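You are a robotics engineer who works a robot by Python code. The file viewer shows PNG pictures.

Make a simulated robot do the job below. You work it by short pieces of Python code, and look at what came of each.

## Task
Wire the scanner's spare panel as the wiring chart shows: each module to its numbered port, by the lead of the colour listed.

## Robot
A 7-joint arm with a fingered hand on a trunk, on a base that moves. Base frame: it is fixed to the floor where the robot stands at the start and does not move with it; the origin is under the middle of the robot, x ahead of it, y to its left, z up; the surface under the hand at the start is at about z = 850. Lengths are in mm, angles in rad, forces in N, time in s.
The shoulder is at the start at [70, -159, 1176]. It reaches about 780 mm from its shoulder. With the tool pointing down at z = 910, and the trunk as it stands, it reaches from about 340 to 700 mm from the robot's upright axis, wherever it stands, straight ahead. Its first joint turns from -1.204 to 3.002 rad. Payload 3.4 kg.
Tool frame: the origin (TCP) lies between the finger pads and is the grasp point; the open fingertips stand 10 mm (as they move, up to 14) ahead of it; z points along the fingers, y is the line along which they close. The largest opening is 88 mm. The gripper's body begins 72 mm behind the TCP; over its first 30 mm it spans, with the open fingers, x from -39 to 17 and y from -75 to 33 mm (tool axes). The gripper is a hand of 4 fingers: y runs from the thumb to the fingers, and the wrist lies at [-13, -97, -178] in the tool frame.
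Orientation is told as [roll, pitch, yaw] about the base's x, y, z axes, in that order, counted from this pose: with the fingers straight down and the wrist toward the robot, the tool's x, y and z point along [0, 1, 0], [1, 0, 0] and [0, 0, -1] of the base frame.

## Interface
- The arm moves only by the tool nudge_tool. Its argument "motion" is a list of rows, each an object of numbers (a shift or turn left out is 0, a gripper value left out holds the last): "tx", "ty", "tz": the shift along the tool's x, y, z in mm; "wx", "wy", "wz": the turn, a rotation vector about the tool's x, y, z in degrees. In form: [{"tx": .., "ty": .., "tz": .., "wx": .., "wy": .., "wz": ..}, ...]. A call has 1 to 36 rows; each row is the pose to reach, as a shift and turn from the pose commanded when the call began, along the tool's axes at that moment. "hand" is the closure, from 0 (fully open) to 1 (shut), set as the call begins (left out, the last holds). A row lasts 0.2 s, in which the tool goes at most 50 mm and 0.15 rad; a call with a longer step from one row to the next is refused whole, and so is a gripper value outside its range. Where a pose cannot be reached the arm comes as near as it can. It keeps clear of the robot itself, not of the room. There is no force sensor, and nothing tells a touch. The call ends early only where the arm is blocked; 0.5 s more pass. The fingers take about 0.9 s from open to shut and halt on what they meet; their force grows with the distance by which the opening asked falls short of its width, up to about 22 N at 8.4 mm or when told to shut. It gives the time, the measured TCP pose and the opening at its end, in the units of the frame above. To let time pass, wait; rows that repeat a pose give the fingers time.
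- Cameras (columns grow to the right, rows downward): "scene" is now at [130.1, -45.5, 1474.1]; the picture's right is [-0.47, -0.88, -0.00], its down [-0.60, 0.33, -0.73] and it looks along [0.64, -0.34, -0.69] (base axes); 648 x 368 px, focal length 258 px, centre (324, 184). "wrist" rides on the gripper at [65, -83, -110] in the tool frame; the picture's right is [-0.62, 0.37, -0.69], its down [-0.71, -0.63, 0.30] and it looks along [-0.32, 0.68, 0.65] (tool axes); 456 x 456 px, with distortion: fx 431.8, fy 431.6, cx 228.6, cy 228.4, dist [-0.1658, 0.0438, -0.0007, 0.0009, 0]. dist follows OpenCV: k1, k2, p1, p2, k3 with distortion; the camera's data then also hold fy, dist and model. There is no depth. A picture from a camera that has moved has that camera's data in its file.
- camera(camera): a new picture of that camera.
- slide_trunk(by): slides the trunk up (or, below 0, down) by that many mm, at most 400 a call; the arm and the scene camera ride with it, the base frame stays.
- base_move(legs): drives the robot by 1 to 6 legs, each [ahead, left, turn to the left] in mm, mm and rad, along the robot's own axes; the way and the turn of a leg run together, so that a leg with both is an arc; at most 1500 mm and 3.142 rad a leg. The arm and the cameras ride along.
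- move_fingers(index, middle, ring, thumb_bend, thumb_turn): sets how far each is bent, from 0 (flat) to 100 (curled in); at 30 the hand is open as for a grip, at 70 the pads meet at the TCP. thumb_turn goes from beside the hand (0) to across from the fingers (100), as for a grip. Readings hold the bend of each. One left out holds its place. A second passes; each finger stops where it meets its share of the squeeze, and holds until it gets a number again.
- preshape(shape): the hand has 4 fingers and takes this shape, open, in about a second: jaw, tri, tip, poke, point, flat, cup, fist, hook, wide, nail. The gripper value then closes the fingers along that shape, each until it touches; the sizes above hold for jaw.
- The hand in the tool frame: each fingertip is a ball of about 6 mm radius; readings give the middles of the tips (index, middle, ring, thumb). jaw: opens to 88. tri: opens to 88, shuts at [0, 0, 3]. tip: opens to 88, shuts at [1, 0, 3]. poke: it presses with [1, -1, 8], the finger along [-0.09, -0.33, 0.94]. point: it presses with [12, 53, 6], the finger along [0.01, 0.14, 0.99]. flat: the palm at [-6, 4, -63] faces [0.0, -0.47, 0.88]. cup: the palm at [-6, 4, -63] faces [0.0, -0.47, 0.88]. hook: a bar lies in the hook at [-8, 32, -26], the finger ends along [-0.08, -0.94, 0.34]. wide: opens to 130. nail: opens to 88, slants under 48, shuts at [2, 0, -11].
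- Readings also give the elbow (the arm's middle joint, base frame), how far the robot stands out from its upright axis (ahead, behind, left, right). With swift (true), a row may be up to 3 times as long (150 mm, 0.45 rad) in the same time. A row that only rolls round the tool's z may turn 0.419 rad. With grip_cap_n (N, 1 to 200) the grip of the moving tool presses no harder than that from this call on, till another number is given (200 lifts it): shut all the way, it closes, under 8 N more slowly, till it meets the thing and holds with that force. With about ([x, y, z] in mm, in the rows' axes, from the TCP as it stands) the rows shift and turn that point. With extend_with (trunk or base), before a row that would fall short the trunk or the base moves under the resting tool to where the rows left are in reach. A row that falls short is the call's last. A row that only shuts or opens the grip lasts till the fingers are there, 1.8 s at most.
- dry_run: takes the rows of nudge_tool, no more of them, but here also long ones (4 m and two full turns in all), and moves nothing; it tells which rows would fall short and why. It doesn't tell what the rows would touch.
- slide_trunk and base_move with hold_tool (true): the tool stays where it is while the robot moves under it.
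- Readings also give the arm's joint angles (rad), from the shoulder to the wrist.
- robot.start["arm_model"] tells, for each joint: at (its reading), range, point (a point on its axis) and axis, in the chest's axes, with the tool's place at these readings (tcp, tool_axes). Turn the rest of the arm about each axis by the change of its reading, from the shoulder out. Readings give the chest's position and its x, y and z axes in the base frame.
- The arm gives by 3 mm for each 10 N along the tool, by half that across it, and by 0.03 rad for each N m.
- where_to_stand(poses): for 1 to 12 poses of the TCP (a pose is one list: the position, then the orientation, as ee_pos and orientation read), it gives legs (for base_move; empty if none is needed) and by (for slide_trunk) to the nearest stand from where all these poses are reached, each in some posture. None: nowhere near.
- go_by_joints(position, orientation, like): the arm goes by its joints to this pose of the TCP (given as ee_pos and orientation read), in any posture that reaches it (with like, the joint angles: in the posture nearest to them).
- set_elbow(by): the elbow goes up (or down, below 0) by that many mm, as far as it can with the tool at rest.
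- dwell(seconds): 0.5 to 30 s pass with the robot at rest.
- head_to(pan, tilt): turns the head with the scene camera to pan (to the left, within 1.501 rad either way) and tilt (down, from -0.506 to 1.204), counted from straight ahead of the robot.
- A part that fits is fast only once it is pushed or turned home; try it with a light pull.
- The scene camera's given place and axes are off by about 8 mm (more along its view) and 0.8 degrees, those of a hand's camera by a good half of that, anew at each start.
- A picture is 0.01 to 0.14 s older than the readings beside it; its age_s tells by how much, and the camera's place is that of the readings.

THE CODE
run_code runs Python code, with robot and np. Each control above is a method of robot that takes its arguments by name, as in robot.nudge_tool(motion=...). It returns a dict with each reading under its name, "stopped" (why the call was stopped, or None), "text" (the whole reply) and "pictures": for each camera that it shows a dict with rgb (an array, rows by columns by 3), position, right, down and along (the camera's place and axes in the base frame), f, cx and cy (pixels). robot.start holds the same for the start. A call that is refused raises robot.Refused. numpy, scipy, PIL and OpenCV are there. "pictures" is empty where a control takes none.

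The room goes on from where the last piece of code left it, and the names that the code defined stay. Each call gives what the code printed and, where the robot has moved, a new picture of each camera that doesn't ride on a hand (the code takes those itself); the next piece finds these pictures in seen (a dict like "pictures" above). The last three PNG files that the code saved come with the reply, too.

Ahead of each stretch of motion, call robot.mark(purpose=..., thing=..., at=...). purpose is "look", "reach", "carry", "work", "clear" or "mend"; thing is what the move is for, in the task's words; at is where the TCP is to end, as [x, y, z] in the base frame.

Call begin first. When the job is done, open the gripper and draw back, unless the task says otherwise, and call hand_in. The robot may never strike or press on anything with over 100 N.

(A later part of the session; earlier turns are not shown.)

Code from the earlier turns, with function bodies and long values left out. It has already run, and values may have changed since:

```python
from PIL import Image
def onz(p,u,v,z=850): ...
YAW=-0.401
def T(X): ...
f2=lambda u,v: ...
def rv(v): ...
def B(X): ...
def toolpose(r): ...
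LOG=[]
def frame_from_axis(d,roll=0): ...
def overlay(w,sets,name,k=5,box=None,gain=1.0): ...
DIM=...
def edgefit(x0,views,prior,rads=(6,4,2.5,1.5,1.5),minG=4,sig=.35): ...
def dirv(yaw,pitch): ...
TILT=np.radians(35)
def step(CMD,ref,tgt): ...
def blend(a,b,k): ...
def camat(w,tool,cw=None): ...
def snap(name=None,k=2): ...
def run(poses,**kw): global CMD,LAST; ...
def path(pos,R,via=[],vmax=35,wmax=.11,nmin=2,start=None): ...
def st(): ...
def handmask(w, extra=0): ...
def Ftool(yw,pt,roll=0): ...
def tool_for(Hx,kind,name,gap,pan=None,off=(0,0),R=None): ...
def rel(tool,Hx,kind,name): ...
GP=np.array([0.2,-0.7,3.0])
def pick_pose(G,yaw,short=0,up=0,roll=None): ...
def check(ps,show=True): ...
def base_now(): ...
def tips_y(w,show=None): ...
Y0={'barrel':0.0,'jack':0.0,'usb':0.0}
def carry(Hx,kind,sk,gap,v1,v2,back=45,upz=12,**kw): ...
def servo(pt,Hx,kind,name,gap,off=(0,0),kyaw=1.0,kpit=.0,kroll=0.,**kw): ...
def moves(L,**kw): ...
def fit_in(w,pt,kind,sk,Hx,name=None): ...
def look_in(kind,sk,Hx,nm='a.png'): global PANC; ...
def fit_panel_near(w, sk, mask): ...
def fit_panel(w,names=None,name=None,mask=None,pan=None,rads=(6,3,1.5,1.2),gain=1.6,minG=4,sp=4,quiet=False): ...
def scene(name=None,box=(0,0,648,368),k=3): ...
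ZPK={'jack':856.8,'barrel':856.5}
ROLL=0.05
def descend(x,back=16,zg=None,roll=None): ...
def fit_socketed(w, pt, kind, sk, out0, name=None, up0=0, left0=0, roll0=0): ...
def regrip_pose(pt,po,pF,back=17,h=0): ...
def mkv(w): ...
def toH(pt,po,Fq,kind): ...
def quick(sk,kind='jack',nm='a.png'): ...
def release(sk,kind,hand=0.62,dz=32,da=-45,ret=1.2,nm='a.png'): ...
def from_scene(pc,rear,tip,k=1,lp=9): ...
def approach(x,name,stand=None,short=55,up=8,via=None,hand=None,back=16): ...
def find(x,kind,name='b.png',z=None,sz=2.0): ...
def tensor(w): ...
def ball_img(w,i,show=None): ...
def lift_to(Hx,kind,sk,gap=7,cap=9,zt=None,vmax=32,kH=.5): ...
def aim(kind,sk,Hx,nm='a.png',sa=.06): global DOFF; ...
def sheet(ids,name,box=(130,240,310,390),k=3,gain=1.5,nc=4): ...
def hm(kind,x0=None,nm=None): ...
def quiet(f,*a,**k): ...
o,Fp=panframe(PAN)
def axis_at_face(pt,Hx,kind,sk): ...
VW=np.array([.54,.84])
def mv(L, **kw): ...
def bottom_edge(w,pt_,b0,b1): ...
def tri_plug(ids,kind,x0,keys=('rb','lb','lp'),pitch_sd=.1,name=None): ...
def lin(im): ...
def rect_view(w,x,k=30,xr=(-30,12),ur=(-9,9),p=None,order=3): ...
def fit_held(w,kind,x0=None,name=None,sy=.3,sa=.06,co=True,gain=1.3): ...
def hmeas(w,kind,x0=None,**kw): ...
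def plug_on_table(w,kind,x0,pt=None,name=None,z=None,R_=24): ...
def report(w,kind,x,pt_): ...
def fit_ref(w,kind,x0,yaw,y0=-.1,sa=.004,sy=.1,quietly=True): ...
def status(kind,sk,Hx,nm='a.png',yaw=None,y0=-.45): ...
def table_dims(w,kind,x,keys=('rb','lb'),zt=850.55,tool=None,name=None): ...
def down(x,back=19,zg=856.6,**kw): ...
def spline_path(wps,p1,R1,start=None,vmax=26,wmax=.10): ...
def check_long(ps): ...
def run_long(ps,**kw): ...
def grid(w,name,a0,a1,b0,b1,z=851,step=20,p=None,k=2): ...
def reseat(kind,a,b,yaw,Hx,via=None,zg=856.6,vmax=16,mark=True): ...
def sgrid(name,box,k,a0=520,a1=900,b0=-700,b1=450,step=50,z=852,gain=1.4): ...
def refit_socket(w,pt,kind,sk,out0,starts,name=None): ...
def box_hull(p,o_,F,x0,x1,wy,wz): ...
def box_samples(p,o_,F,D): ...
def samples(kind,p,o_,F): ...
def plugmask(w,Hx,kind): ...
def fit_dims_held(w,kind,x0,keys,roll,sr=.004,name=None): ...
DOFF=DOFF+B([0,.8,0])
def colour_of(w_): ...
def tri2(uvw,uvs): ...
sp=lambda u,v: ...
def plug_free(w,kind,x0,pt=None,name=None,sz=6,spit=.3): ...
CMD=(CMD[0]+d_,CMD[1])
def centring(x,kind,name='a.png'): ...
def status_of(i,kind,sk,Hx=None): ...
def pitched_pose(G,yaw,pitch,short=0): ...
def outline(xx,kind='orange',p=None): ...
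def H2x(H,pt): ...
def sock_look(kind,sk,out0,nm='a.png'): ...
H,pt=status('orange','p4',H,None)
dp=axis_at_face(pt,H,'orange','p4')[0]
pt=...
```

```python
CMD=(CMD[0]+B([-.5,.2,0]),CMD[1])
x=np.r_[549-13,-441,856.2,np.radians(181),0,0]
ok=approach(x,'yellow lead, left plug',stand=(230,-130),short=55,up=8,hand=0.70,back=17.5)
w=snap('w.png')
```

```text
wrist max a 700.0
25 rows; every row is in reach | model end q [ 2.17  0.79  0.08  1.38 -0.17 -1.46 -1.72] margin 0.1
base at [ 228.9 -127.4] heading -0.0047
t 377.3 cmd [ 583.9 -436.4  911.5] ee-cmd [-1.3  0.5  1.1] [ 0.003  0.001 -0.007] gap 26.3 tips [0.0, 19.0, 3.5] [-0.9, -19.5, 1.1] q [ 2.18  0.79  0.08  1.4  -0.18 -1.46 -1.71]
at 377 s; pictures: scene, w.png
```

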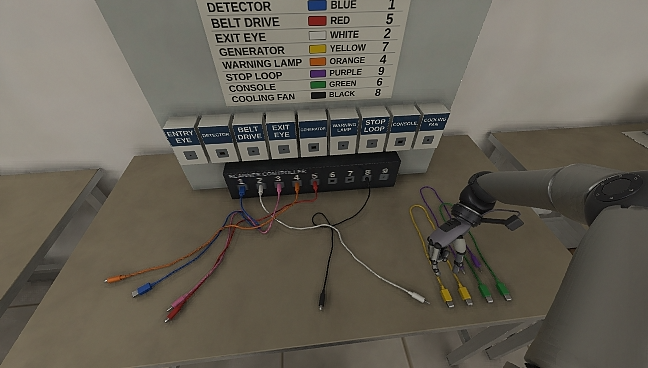

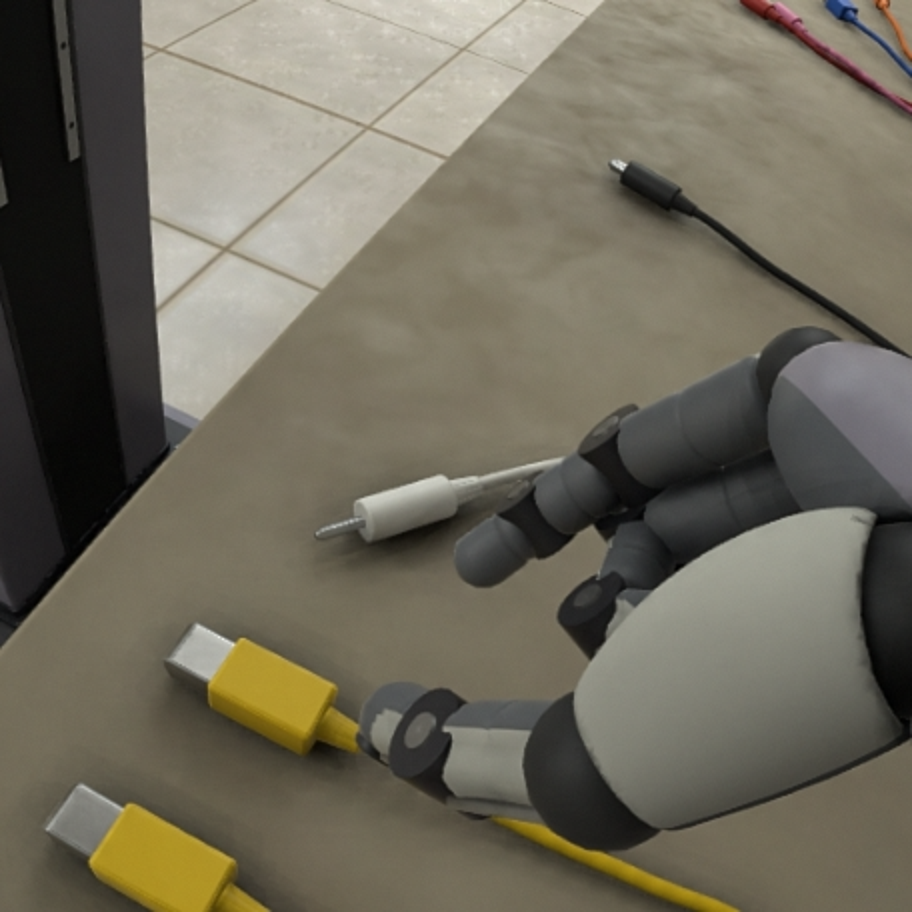

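```python
def usb_dims(w,kind,x,keys=('wb','tb','lb'),zt=850.55,tool=None,name=None):
    p=camat(w,tool or w['tool']);D0=DIM[kind];x0=np.r_[x[:2],x[3],[D0[k] for k in keys]]
    def fn(x):
        D=dict(D0);D.update(zip(keys,x[3:]));oo=B([x[0],x[1],zt+D['tb']]);F=frame_from_axis(dirv(YAW+x[2],0));return p,oo,F,box_samples(p,oo,F,D)
    x,sd,info=edgefit(x0,[(w,fn,handmask(w))],lambda x:(x-x0)/np.r_[10,10,.3,[.7]*len(keys)],rads=(3,2.5,1.5,1.5))
    if name:overlay(w,[(info[0]['uv'],(255,0,0))],name,6)
    D=dict(zip(keys,x[3:].round(2)));print('table fit',x[:2].round(1),round(np.degrees(x[2]),1),D,sd[3:].round(2),info[0]['n'],round(info[0]['med'],2))
    return np.r_[x[:2],zt+D.get('tb',D0['tb']),x[2],0,0],D,info[0]['med']
x,med=plug_on_table(w,'usb',x,name='b.png')
xx,D,med=usb_dims(w,'usb',x,name='a.png')
```

```text
plug [ 537.8 -441.   856.5] yaw,pitch [180.3  -0.2   0.3] n 78 med 0.13
table fit [ 537.6 -440.9] 180.4 {'wb': np.float64(7.56), 'tb': np.float64(5.7), 'lb': np.float64(25.98)} [0.12 0.27 0.14] 78 0.13
at 377 s; pictures: b.png, a.png
```

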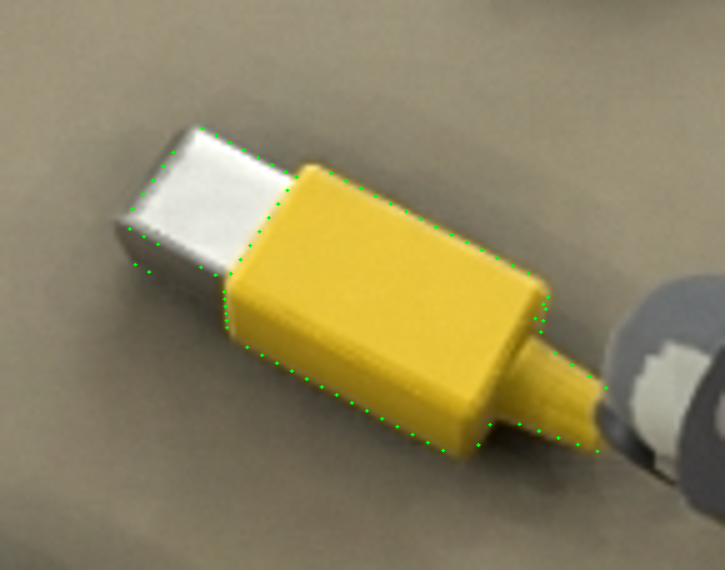

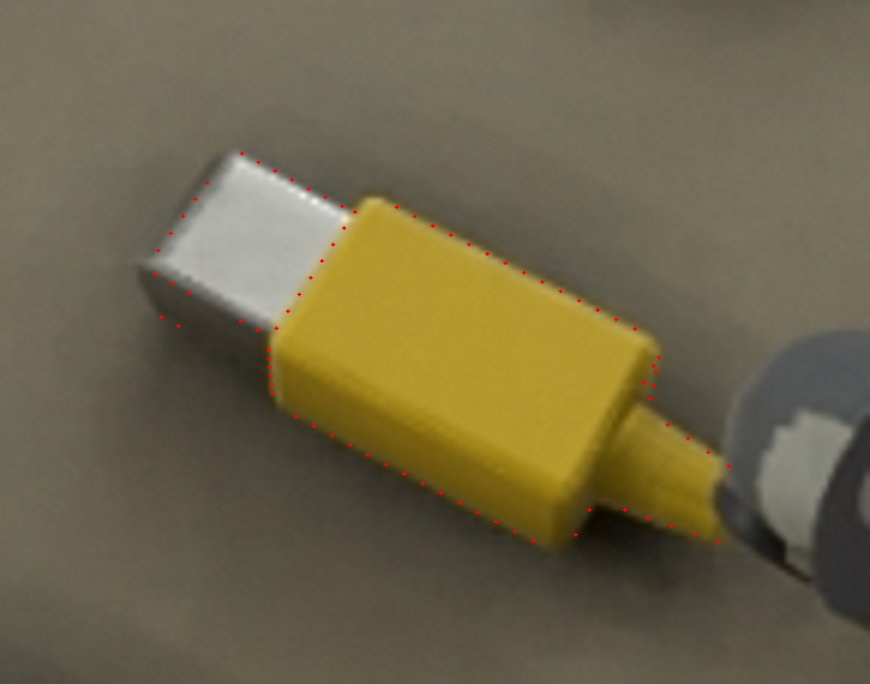

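```python
BK=17.5
def resync(w,z=False):
    global CMD
    d_=w['tool'][0]-CMD[0]
    if not z:d_[2]=0
    CMD=(CMD[0]+d_,CMD[1])
resync(w);down(x,back=17.5,zg=856.2)
w=snap();x2,med=plug_on_table(w,'usb',x,R_=10);a,b=tips_y(w)
m_=T(w['tool'][0]+w['tool'][1]@(a+b)/2);e=frame_from_axis(dirv(x2[3],0)).T@(m_-x2[:3]);print('mid in plug',e.round(1))
if abs(e[1])<3.5 and med<.25:
    run([CMD]*3,hand=1.0);st();H=hm('usb');fit_held(LOG[-1],'usb',H,name='a.png')
```

```text
t 379.0 cmd [ 557.2 -440.1  858.5] ee-cmd [-0.5  1.3  2.7] [ 0.008  0.004 -0.008] gap 26.7 tips [0.0, 19.0, 3.5] [-0.9, -19.5, 1.1] q [ 2.07  0.84  0.09  1.42 -0.2  -1.35 -1.77]
plug [ 536.6 -442.2  855.7] yaw,pitch [180.5  -0.3   1.6] n 69 med 0.13
mid in plug [-18.6  -1.    1.9]
t 380.8 cmd [ 557.2 -440.1  858.5] ee-cmd [0.3 0.4 2.1] [ 0.008  0.003 -0.008] gap 9.0 tips [1.5, 10.3, 2.9] [0.7, -11.4, 2.2] q [ 2.06  0.84  0.09  1.42 -0.2  -1.34 -1.77]
uI 9.78 uT -8.41 SUM 1.37 diff 18.19 mid [-18.4  -0.4   0.7] ang [-1.3  1.3  2.1] I [ 0.6 10.3  3.6] T [ -0.1 -11.9   1.8]
held [14.73 -1.62 14.04] yaw,pitch(,roll) [-1.4  1.2  2.4] mid in plug [-18.4  -0.4   0.6] span 22.2 n 59 med 0.13
at 381 s; pictures: scene, a.png
```

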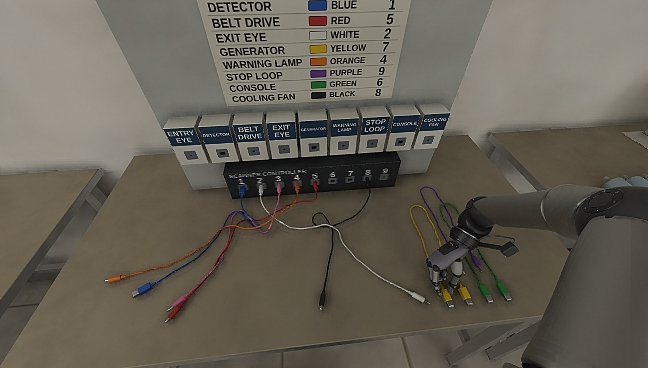

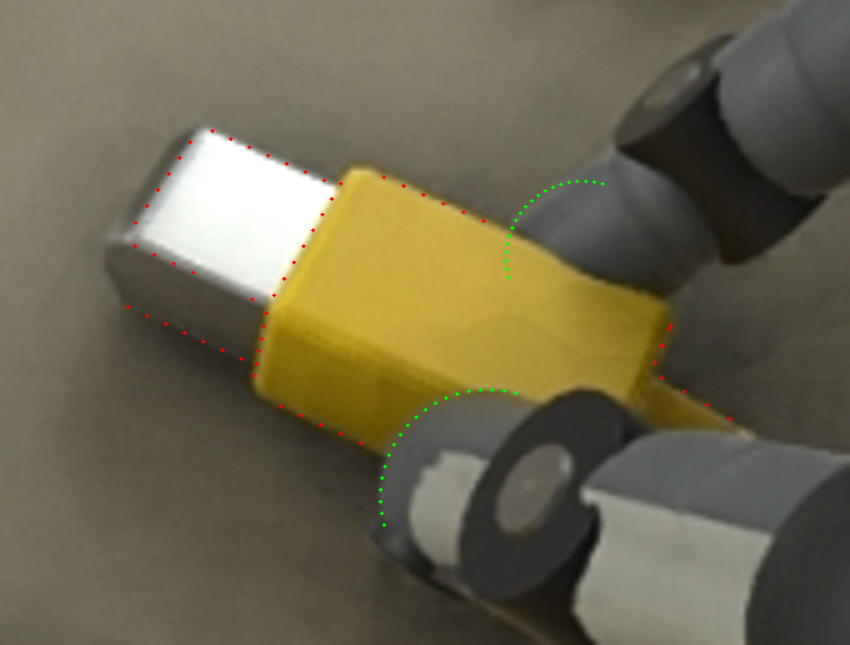

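```python
def carry_to(kind,sk,H,wps,gap=8,vmax=34,wmax=.115,thing='',lift=3,rollk=.5,R=None):
    Hm=H.copy()
    if len(H)>5:Hm[5]*=rollk;p1,R1=tool_for(Hm,kind,sk,gap)
    else:
        p1,R1=tool_for(Hm,kind,sk,gap);p1,R1=tool_for(Hm,kind,sk,gap,R=rv(dirv(YAW,0)*ROLL)@R1 if R is None else R)
    e_=T(p1);pre=[(CMD[0]+[0,0,lift],CMD[1])] if lift else []
    ps=pre+spline_path(wps+[(e_[0]-16,e_[1]+np.clip((wps[-1][1]-e_[1])*.1,-5,5),e_[2]+1.5,None)],p1,R1,start=pre[-1] if pre else CMD,vmax=vmax,wmax=wmax)
    return ps
ps=carry_to('usb','p7',H,[(565,-435,880,175),(590,-400,897,138),(650,-340,903,88),(740,-295,910,42),(815,-279,912,8)])
robot.mark(purpose='carry',thing='yellow plug to port 7',at=ps[-1][0].tolist())
def arrive(kind,sk,H,nm='a.png'):
    global DOFF,CMD
    w=snap();H=fit_held(w,kind,H,name=nm);pt=fit_panel(w,mask=plugmask(w,H,kind),name='b.png',rads=(9,6,3,1.5,1.2));e=rel(pt,H,kind,sk)
    d=pt[0]-blend(w['cmd'],toolpose(w['r']),.6)[0];print('DOFF',T(d).round(1),'lag',(Fp.T@(pt[0]-CMD[0])).round(1));DOFF=d
    return H,pt
if check_long(ps):
    run_long(ps);st();H,pt=arrive('usb','p7',H)
```

```text
32 rows; every row is in reach
t 387.7 cmd [ 864.5 -276.9  903.8] ee-cmd [ 0.8 -2.9  2.8] [ 0.009  0.002 -0.003] gap 10.2 tips [0.9, 9.5, 5.1] [0.5, -12.1, 2.2] q [ 1.71  0.35  0.94  1.35  1.    1.42 -0.14]
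held [15.7  -1.91 13.69] yaw,pitch(,roll) [-1.8 -1.5  2.4] mid in plug [-18.5  -0.3   0.7] span 23.1 n 60 med 0.19
panel p6 p9 tool corr [ 0.81 -1.42  0.77] [ 0.002  0.001 -0.004] sd [0.07 0.09 0.21] n,med (149, 0.07)
tip rel socket (in,left,up) [-6.29 -2.31  3.35] axis left,up deg [0.2 2.6] roll 1.6
DOFF [ 0.6 -0.8  0.2] lag [ 1.1 -2.6  1.9]
at 388 s; pictures: scene, a.png, b.png
```

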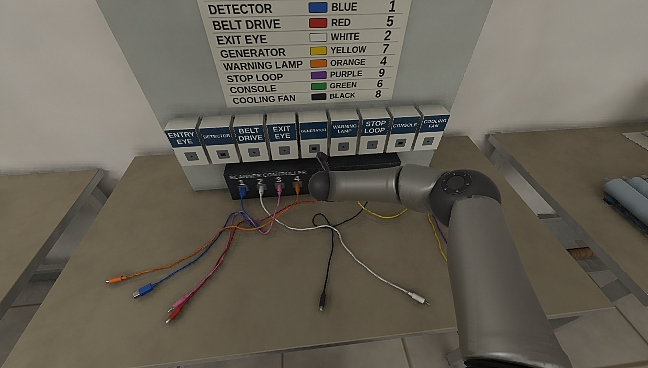

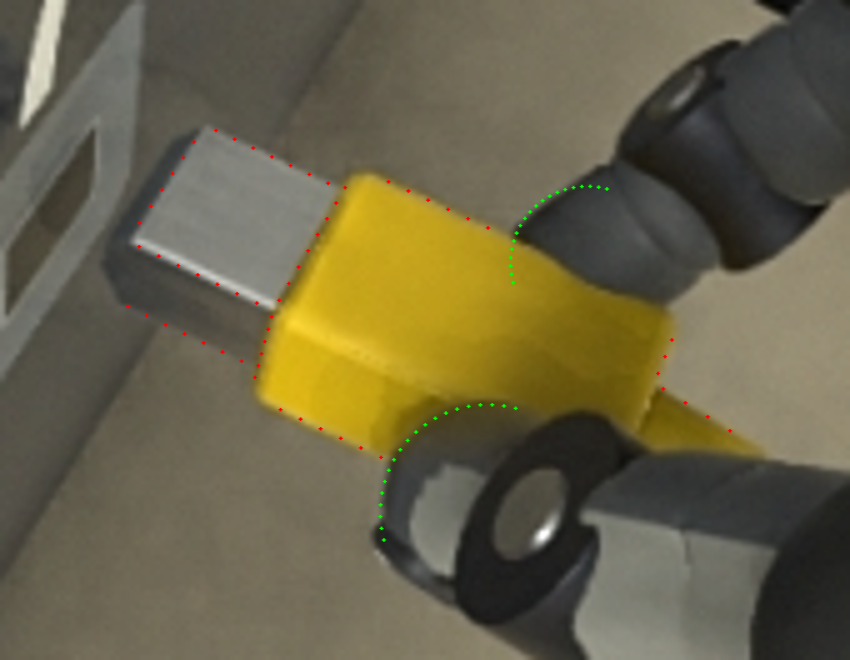

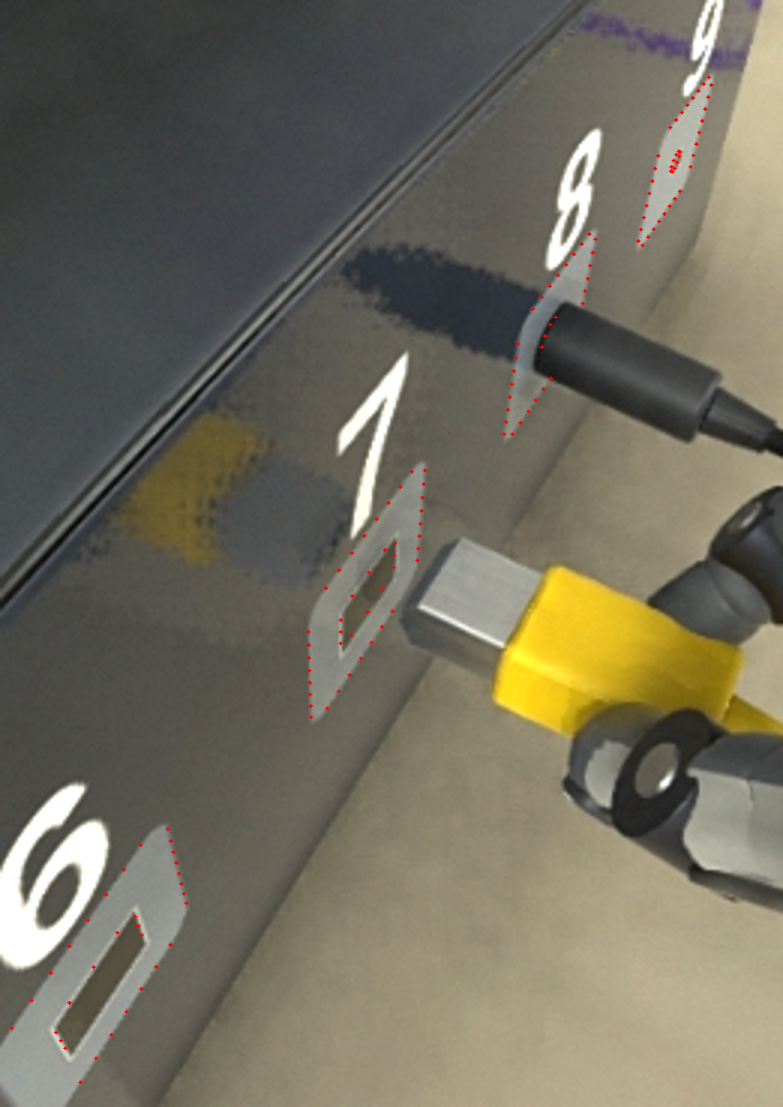

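```python
def sync(pt,k=1.0):
    # bookkeeping only: put the commanded pose where the tool really is (free air)
    global CMD,DOFF
    CMD=(CMD[0]+(pt[0]-CMD[0])*k,CMD[1])
sync(pt,.8)
robot.mark(purpose='work',thing='yellow plug into port 7',at=tool_for(H,'usb','p7',-12.9)[0].tolist())
servo(pt,H,'usb','p7',1.2,off=tuple(-.4*VW),kyaw=1,kpit=.7,kroll=1,vmax=4,nmin=3);H,pt=status('usb','p7',H);e=rel(pt,H,'usb','p7')
```

```text
t 388.9 depth -1.2 view 0.28 perp -1.71 ang [2.4 1.9] | SUM 1.04 diff 19.14 back 18.4 | lag [ 0.1  0.3 -0.5] mid vs axis [ 0.2 -1. ] I [ 1.5 10.8  4.2] T [  0.3 -12.5   2.1]
tip rel socket (in,left,up) [-1.23  1.55 -0.76] axis left,up deg [2.4 1.9] roll -0.2
at 389 s; pictures: scene, a.png
```

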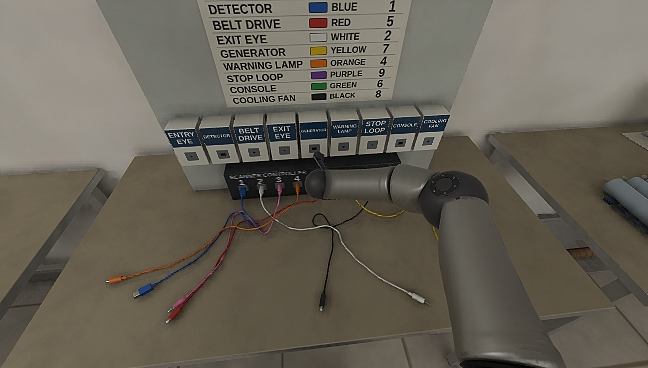

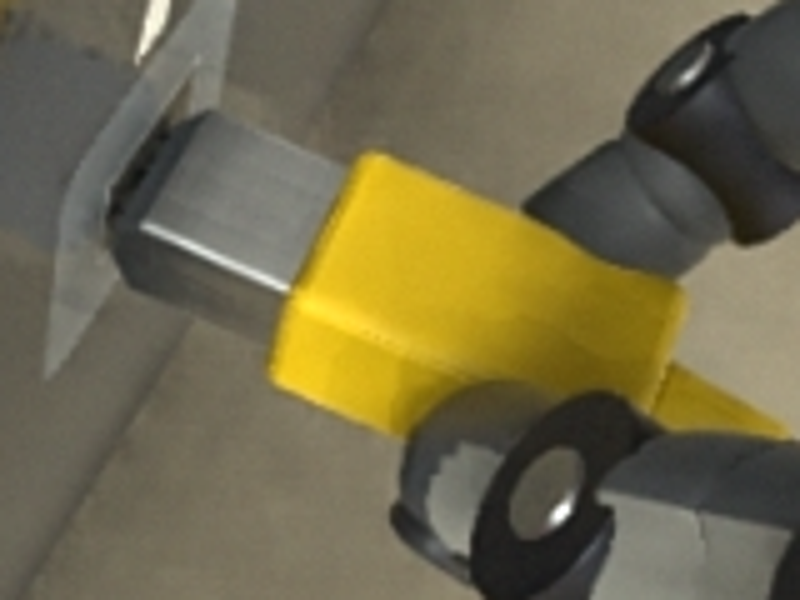

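```python
def enter(kind,sk,H,pt,depths,view=-.4,kyaw=.8,kpit=.5,kroll=0.,left=0.,**kw):
    Rr=Fp.T@pt[1]@Ftool(*H[3:]);d=Rr[:,0]
    R1=Fp@rv([-kroll*np.arcsin(Rr[2,1]),kpit*d[2],-kyaw*d[1]])@Fp.T@pt[1]
    ps=[]
    for j,dp in enumerate(depths):
        p1,_=tool_for(H,kind,sk,-dp,off=tuple(view*VW+[left*j/max(1,len(depths)-1),0]),R=R1);ps.append(step(CMD,pt,(p1,R1)))
    run(ps,**kw)
enter('usb','p7',H,pt,[-1.0,0.5,2.5,5.0],left=.3);H,pt=status('usb','p7',H);e=rel(pt,H,'usb','p7')
```

```text
t 390.2 depth 2.5 view 0.36 perp -0.16 ang [0.6 0.4] | SUM 1.20 diff 19.02 back 17.7 | lag [-1.6  0.3  0.1] mid vs axis [-0.3  0.6] I [ 1.5 10.8  4.2] T [  0.  -12.4   1.9]
tip rel socket (in,left,up) [2.49 0.36 0.21] axis left,up deg [0.6 0.4] roll -0.4
at 390 s; pictures: scene, a.png
```

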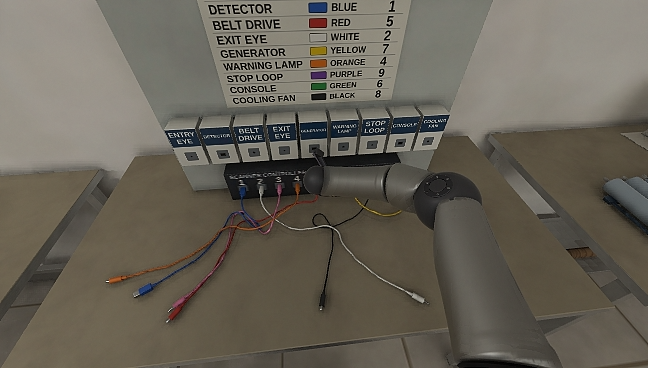

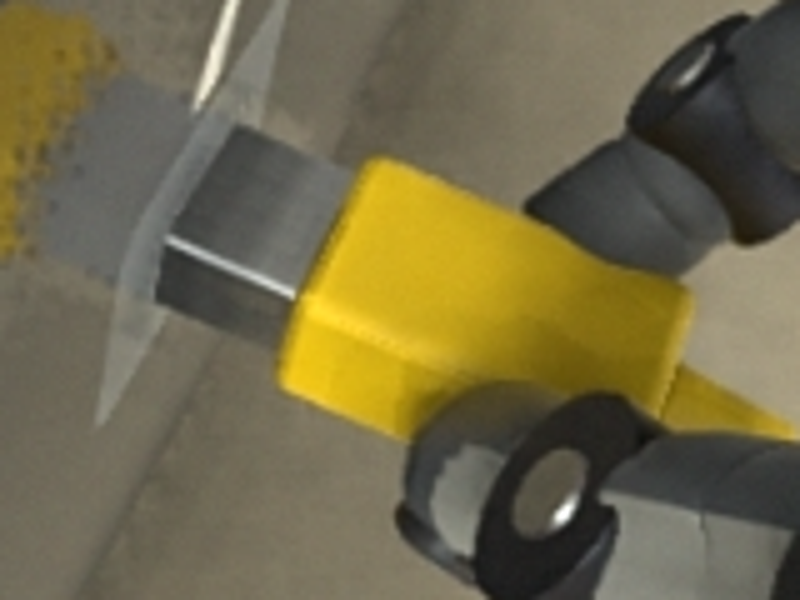

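```python
moves([(2.5,.2,-.1),(5,.5,-.3),(7.5,.8,-.5),(10,1.1,-.7)]);H,pt=status('usb','p7',H);e=rel(pt,H,'usb','p7')
```

```text
t 391.6 depth 7.7 view 0.74 perp -0.03 ang [1.5 2. ] | SUM 1.65 diff 17.25 back 16.8 | lag [-4.6 -0.3  1.1] mid vs axis [-0.4  0.9] I [ 0.7 10.4  3.6] T [ -0.6 -10.7   1.5]
tip rel socket (in,left,up) [7.73 0.66 0.86] axis left,up deg [1.5 2. ] roll 0.4
at 392 s; pictures: scene, a.png
```

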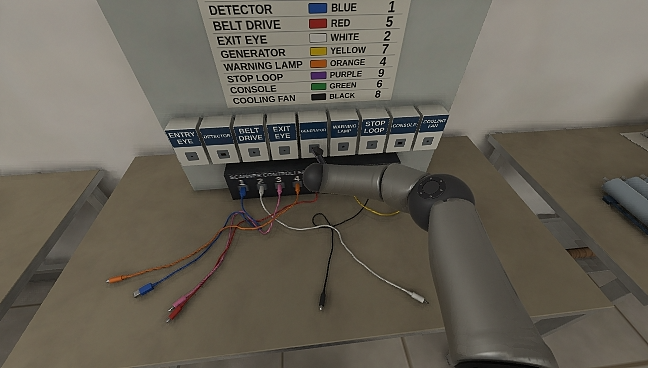

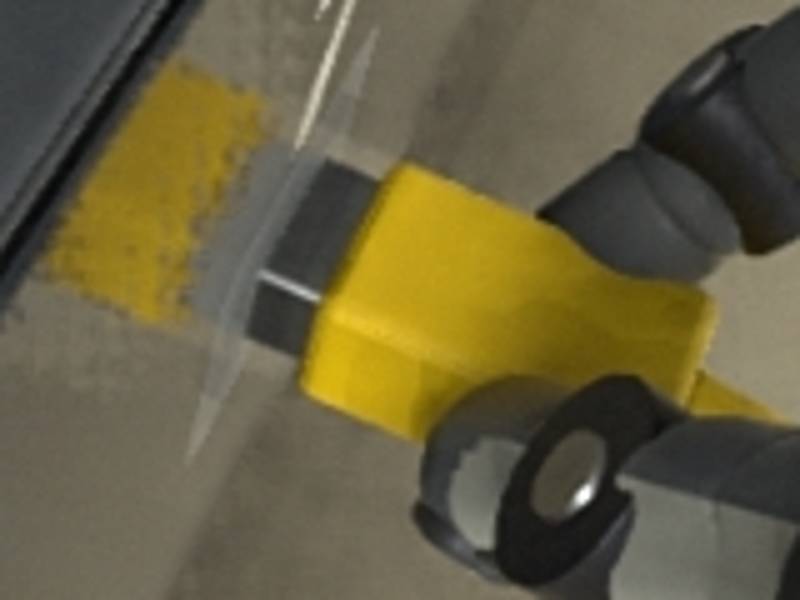

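```python
moves([(2,.2,-.2),(4,.4,-.4),(6,.5,-.5),(7.5,.5,-.5)]);H,pt=status('usb','p7',H);e=rel(pt,H,'usb','p7');print('cam',(Fp.T@(pt[0]+pt[1]@[65,-83,-110]-o)).round(1))
```

```text
t 392.7 depth 12.6 view 2.35 perp -1.53 ang [ 6.4 -2.5] | SUM -1.55 diff 17.35 back 17.1 | lag [-7.1  0.2  1.2] mid vs axis [0.7 0.5] I [ 0.7 10.4  3.6] T [ -1.  -10.9   1.2]
tip rel socket (in,left,up) [12.63  4.04  0.45] axis left,up deg [ 6.4 -2.5] roll 3.9
cam [-19.7 -18.3 175.8]
at 393 s; pictures: scene, a.png
```

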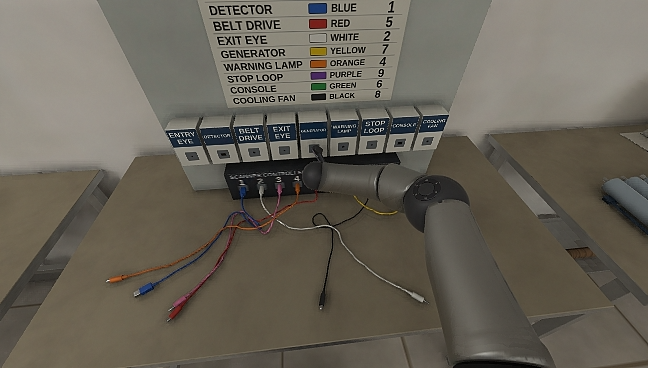

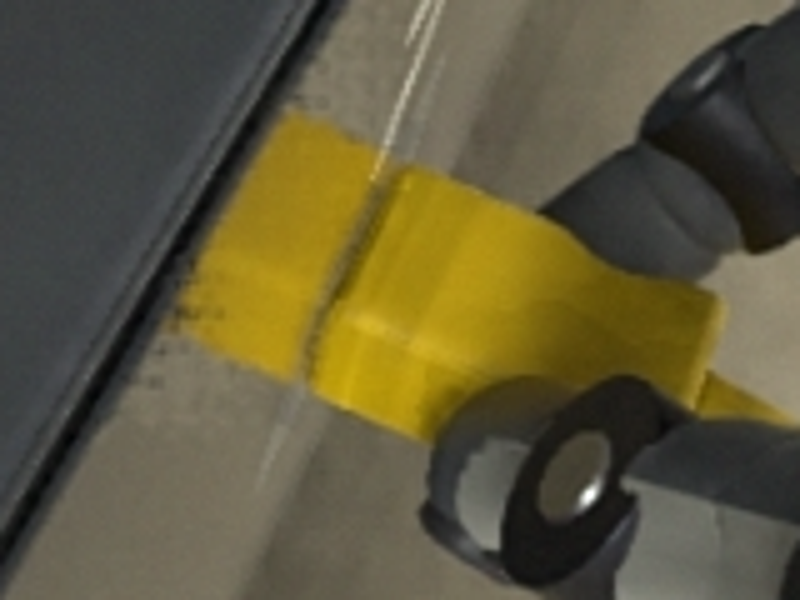

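```python
ims=[Image.fromarray(np.clip(LOG[i]['rgb']*1.5,0,255).astype(np.uint8)).crop((140,250,240,340)).resize((700,630),Image.BICUBIC) for i in (145,146,len(LOG)-1)]
S=Image.new('RGB',(2100,630));[S.paste(im,(700*j,0)) for j,im in enumerate(ims)];S.resize((1500,450)).save('a.png')
pc=scene('s.png',(290,130,370,210),10)
```

```text
at 393 s; pictures: a.png, s.png
```

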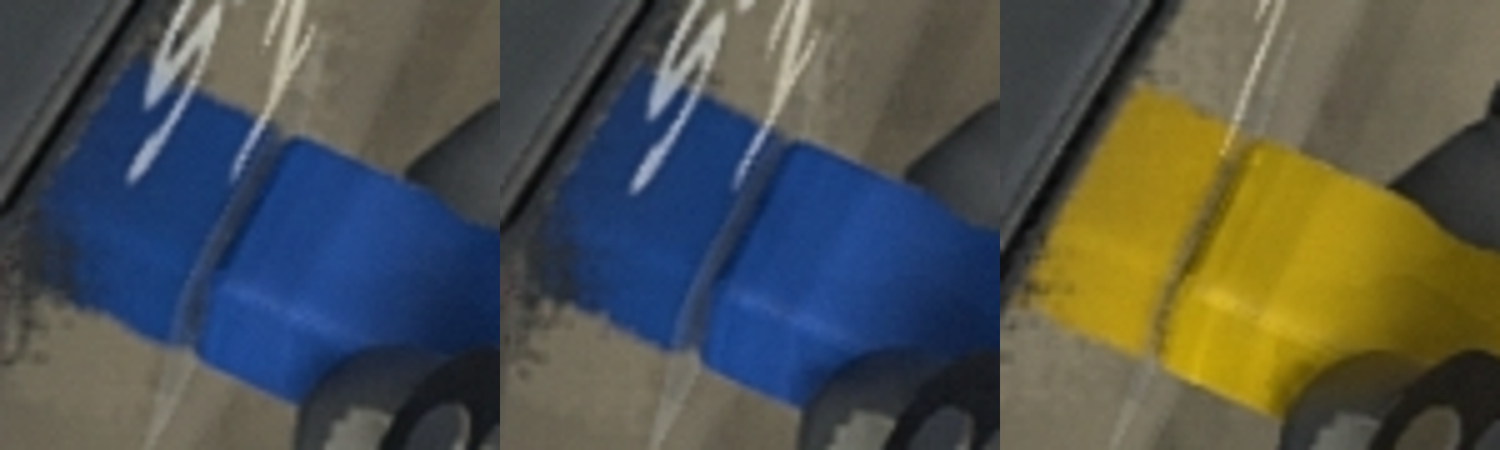

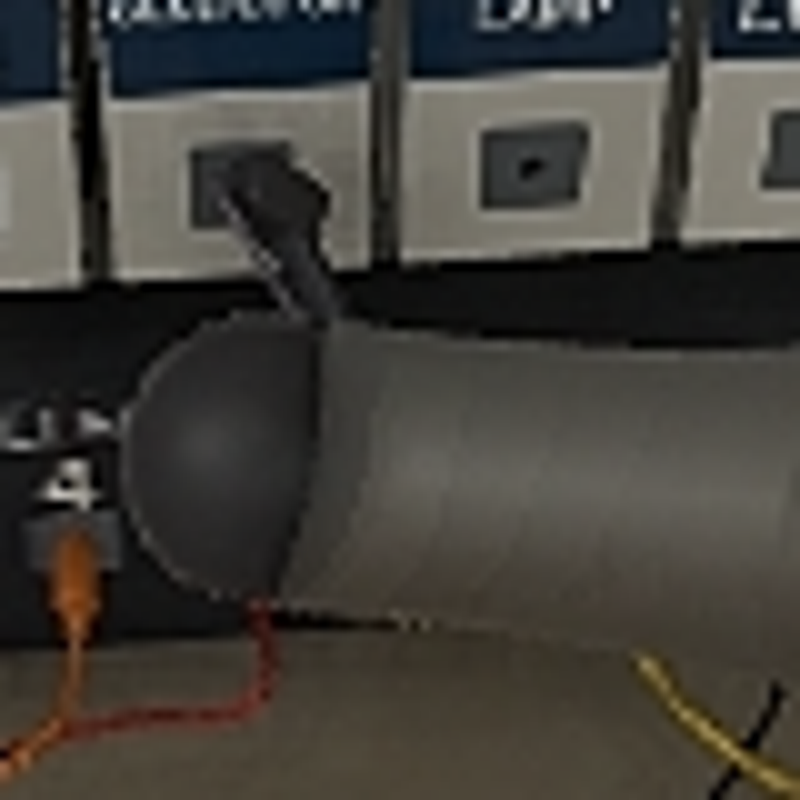

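```python
robot.mark(purpose='work',thing='light pull on the yellow plug',at=(CMD[0]+Fp@[-11,-1.5,1]).tolist())
moves([(-4,-.6,.3),(-8,-1.2,.7),(-11,-1.6,1)]);H=np.r_[GP+Ftool(0,TILT)[:,0]*18,0,TILT,0];H,pt=status('usb','p7',H,'b.png')
dp=axis_at_face(pt,H,'usb','p7')[0]
if dp>12.0:
    w,pt=release('p7','usb',hand=0.70,ret=1.8,dz=40,da=-55)
    pc=sgrid('s.png',(330,150,560,330),5,a0=500)
```

```text
t 393.6 depth 13.7 view 0.47 perp -0.35 ang [0.5 1.5] | SUM 1.60 diff 17.03 back 19.6 | lag [1.5 1.2 0.1] mid vs axis [-0.1  0.4] I [ 0.7 10.4  3.6] T [  0.4 -10.5   2.2]
t 395.7 cmd [ 830.1 -277.   943.5] ee-cmd [-0.8 -0.6  0.5] [ 0.008 -0.001 -0.004] gap 25.6 tips [-0.4, 18.6, 2.3] [-0.1, -19.5, 2.8] q [ 1.82  0.39  0.96  1.53  1.09  1.56 -0.12]
panel p7 p9 tool corr [ 0.24  1.4  -0.65] [ 0.001 -0.001 -0.003] sd [0.22 0.17 0.44] n,med (108, 0.08)
socketed out 0.4 axis left,up [-0.8 -0.8] sd [0.6 1. ] off [ 0.18 -0.18  0.02] 61 0.13
at 396 s; pictures: scene, b.png, a.png, s.png
```

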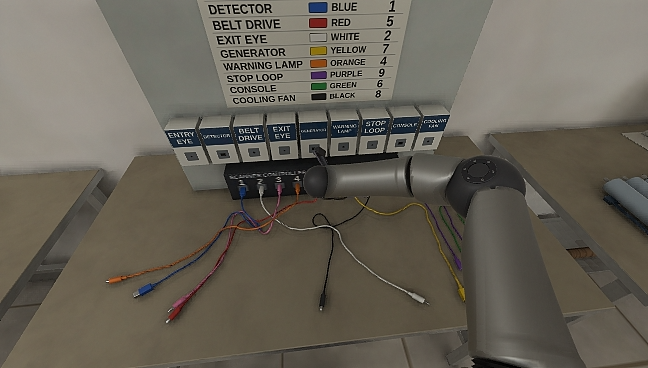

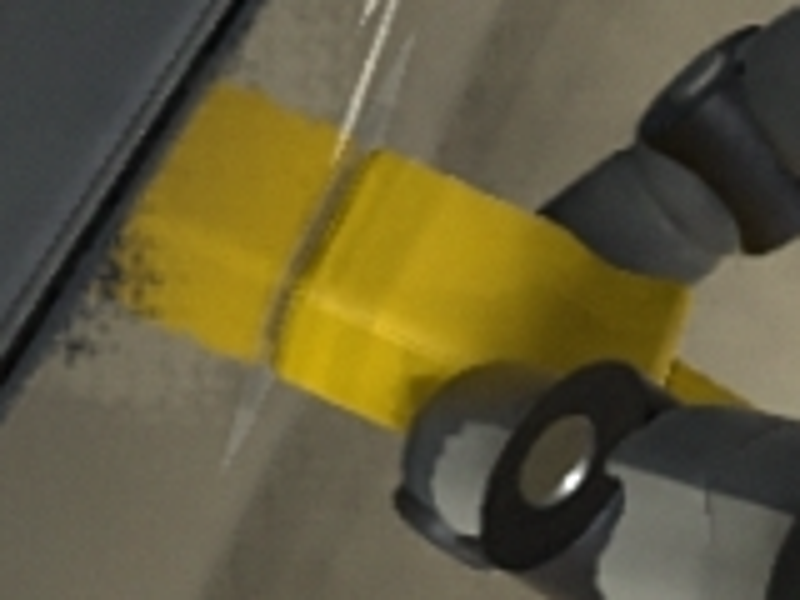

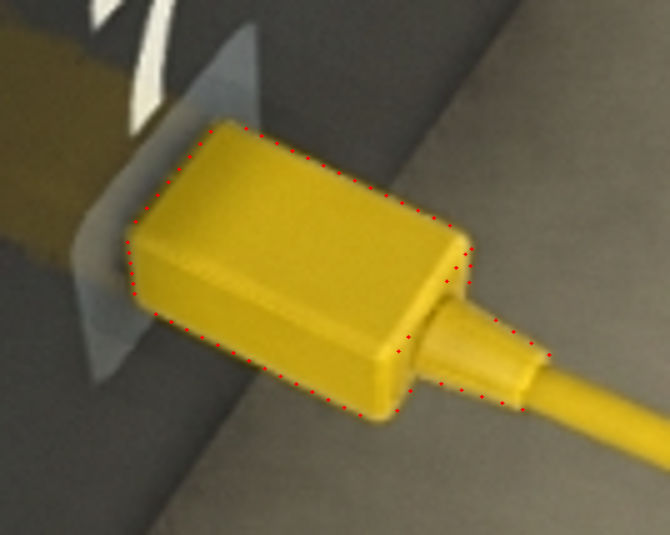

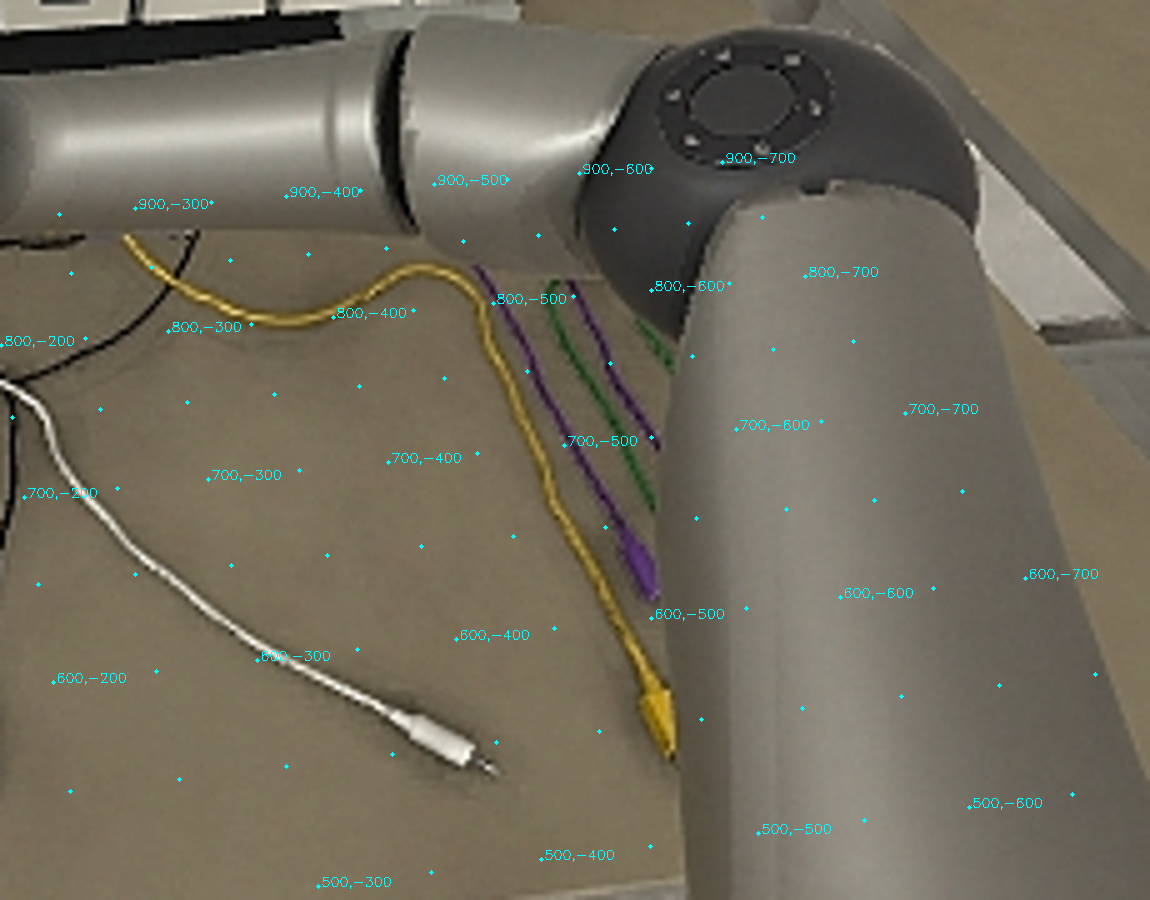

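```python
sync(pt,.5)
DIM['purple']=dict(DIM['pink']);ZPK['purple']=856.55;Y0['purple']=0
x=np.r_[624-13,-509,856.55,np.radians(181),0]
ok=approach(x,'purple lead, left plug',short=45,up=8,hand=0.79,back=18.5,via=[(750,-300,990),(690,-500,970)])
w=snap('w.png');x,med=plug_on_table(w,'purple',x,name='b.png')
xx,D,med=table_dims(w,'purple',x,name='a.png')
```

```text
wrist max a 771.0
26 rows; every row is in reach | model end q [ 1.21  0.69  2.38  0.24  1.52  1.98 -2.97] margin 0.03
t 401.9 cmd [ 657.1 -505.5  903.7] ee-cmd [-2.3  1.2 -0.2] [ 0.003  0.002 -0.004] gap 19.6 tips [0.5, 15.1, 2.9] [0.0, -15.8, 1.8] q [ 1.54  0.61  0.21  0.35  0.06 -1.98 -1.89]
plug [ 610.7 -510.2  857.6] yaw,pitch [179.8  -1.2] n 73 med 0.25
table fit [ 610.4 -509.9] 180.3 {'rb': np.float64(6.11), 'lb': np.float64(24.7)} 75 0.24
at 402 s; pictures: scene, w.png, b.png, a.png
```

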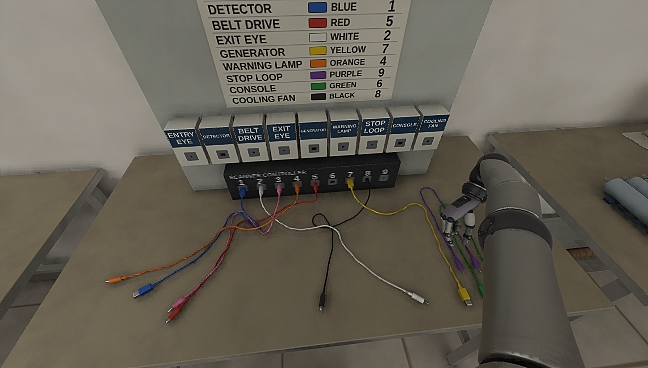

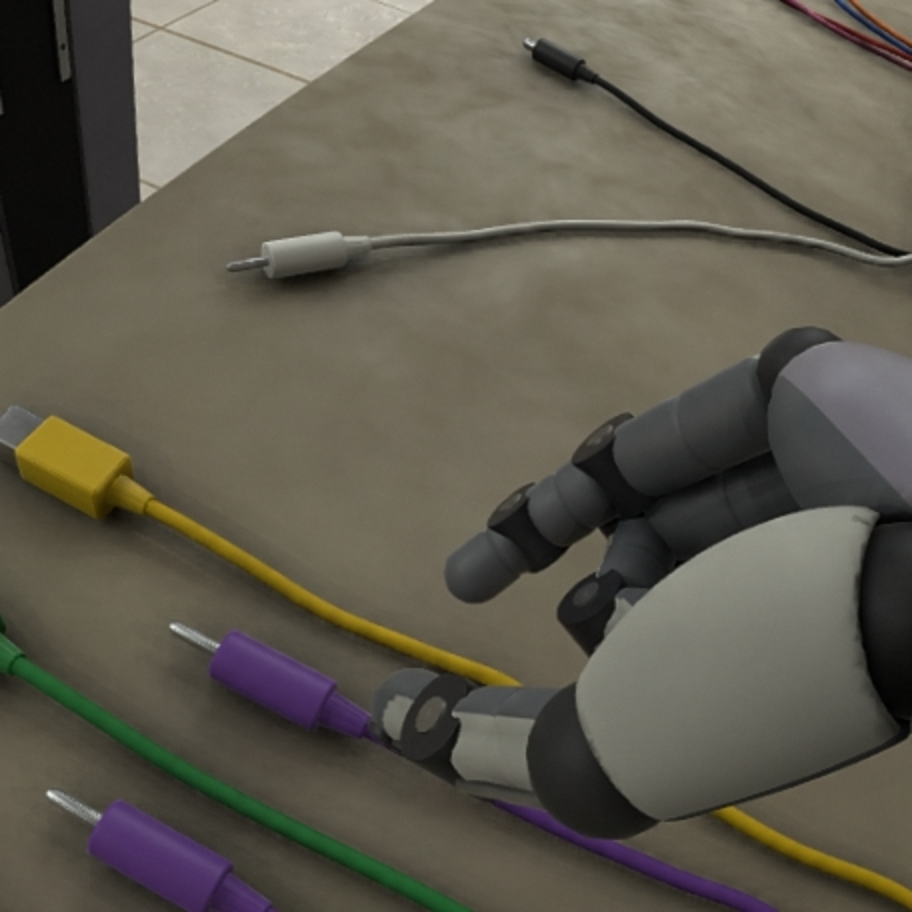

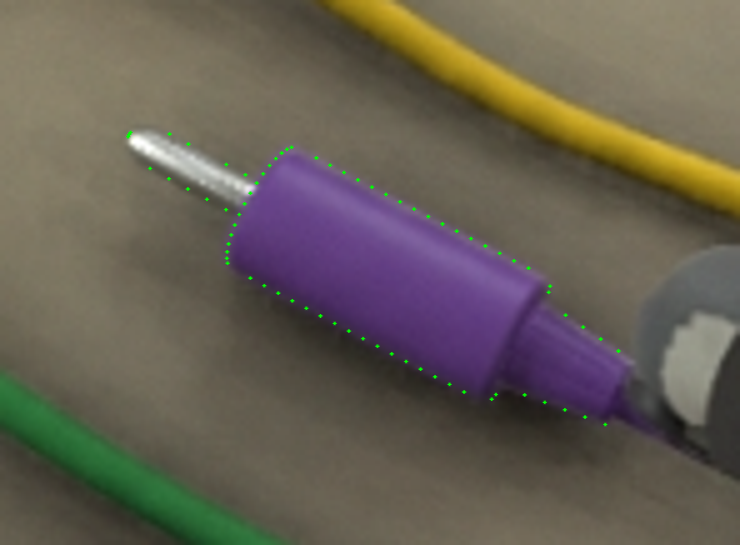

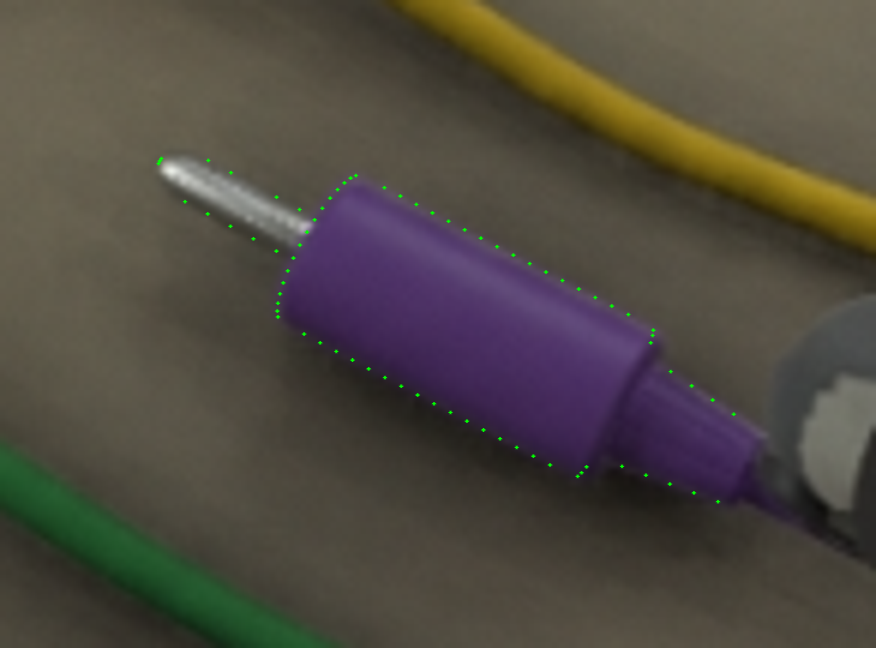

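```python
p=camat(w,w['tool'])
for nm,uv in (('y',(300,597)),('y',(400,645)),('y',(490,678)),('g',(140,742)),('g',(240,803)),('g',(340,858))):print(nm,T(onz(p,*f2(*uv),853)).round(1))
DIM['purple'].update(rb=6.05,lb=25.5)
x=np.r_[610.4,-509.9,856.6,np.radians(180.2),0]
G=x[:3]-dirv(x[3],0)*18.5;G[2]=855.8;p1,R1=pick_pose(G,x[3]);print(check(path(p1,R1,vmax=15)))
```

```text
y [ 617.1 -486.6  853. ]
y [ 643.8 -485.9  853. ]
y [ 666.4 -483.1  853. ]
g [ 605.7 -535.3  853. ]
g [ 630.8 -536.1  853. ]
g [ 654.4 -536.2  853. ]
6 rows; every row is in reach | model end q [ 1.53  0.66  0.21  0.51  0.03 -1.82 -1.95] margin 0.03
True
at 402 s; pictures: scene
```

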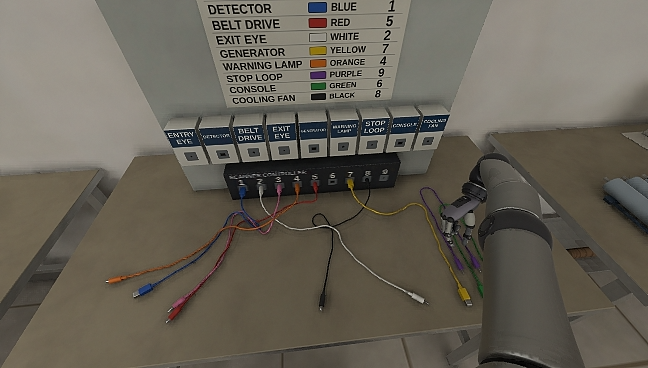

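```python
resync(w);down(x,back=18.5,zg=856.6);x2=centring(x,'purple')
```

```text
t 403.6 cmd [ 630.8 -509.   858.9] ee-cmd [-1.   0.4  1.1] [ 0.003  0.004 -0.002] gap 19.7 tips [1.1, 13.5, 3.1] [0.0, -15.8, 1.8] q [ 1.56  0.66  0.19  0.54  0.04 -1.82 -1.94]
plug [ 610.3 -510.1  856.8] yaw,pitch [178.9  -1.6] n 50 med 0.24
I [-17.3 -16.5  -0.8] T [-20.1  15.9   1.8] hand yaw 180.2
at 404 s; pictures: scene, a.png
```

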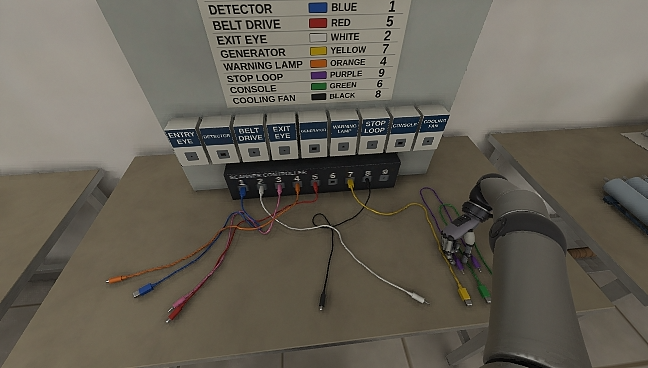

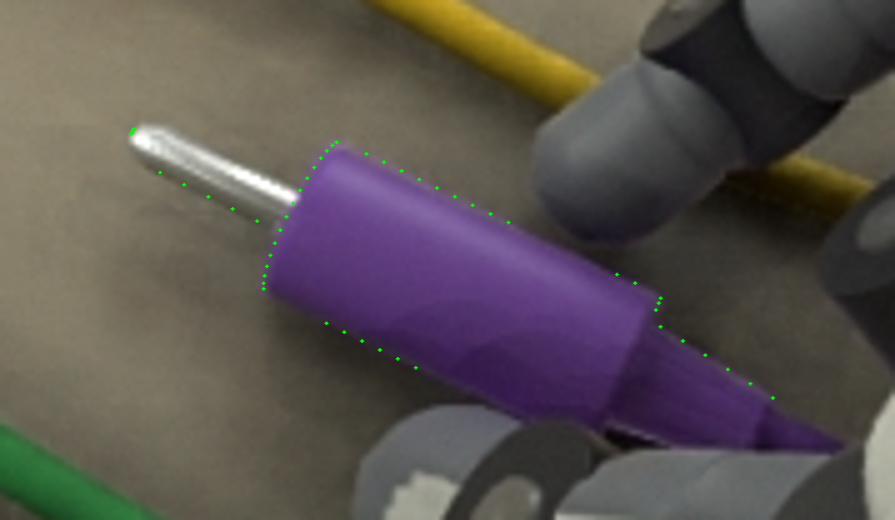

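```python
BK=18.5
run([CMD]*3,hand=0.945);st();H=hm('purple',None,'a.png')
```

```text
t 405.4 cmd [ 630.8 -509.   858.9] ee-cmd [ 0.6 -0.2  0.2] [0.003 0.005 0.   ] gap 10.7 tips [1.2, 9.0, 1.9] [0.2, -8.6, 1.2] q [ 1.56  0.66  0.19  0.54  0.04 -1.82 -1.94]
uI 9.34 uT -7.05 SUM 2.29 diff 16.39 mid [-19.   -0.1   2. ] ang [-0.6  2.8] I [ 0.5 11.   3.5] T [-0.4 -9.1  1.6]
at 406 s; pictures: scene, a.png
```

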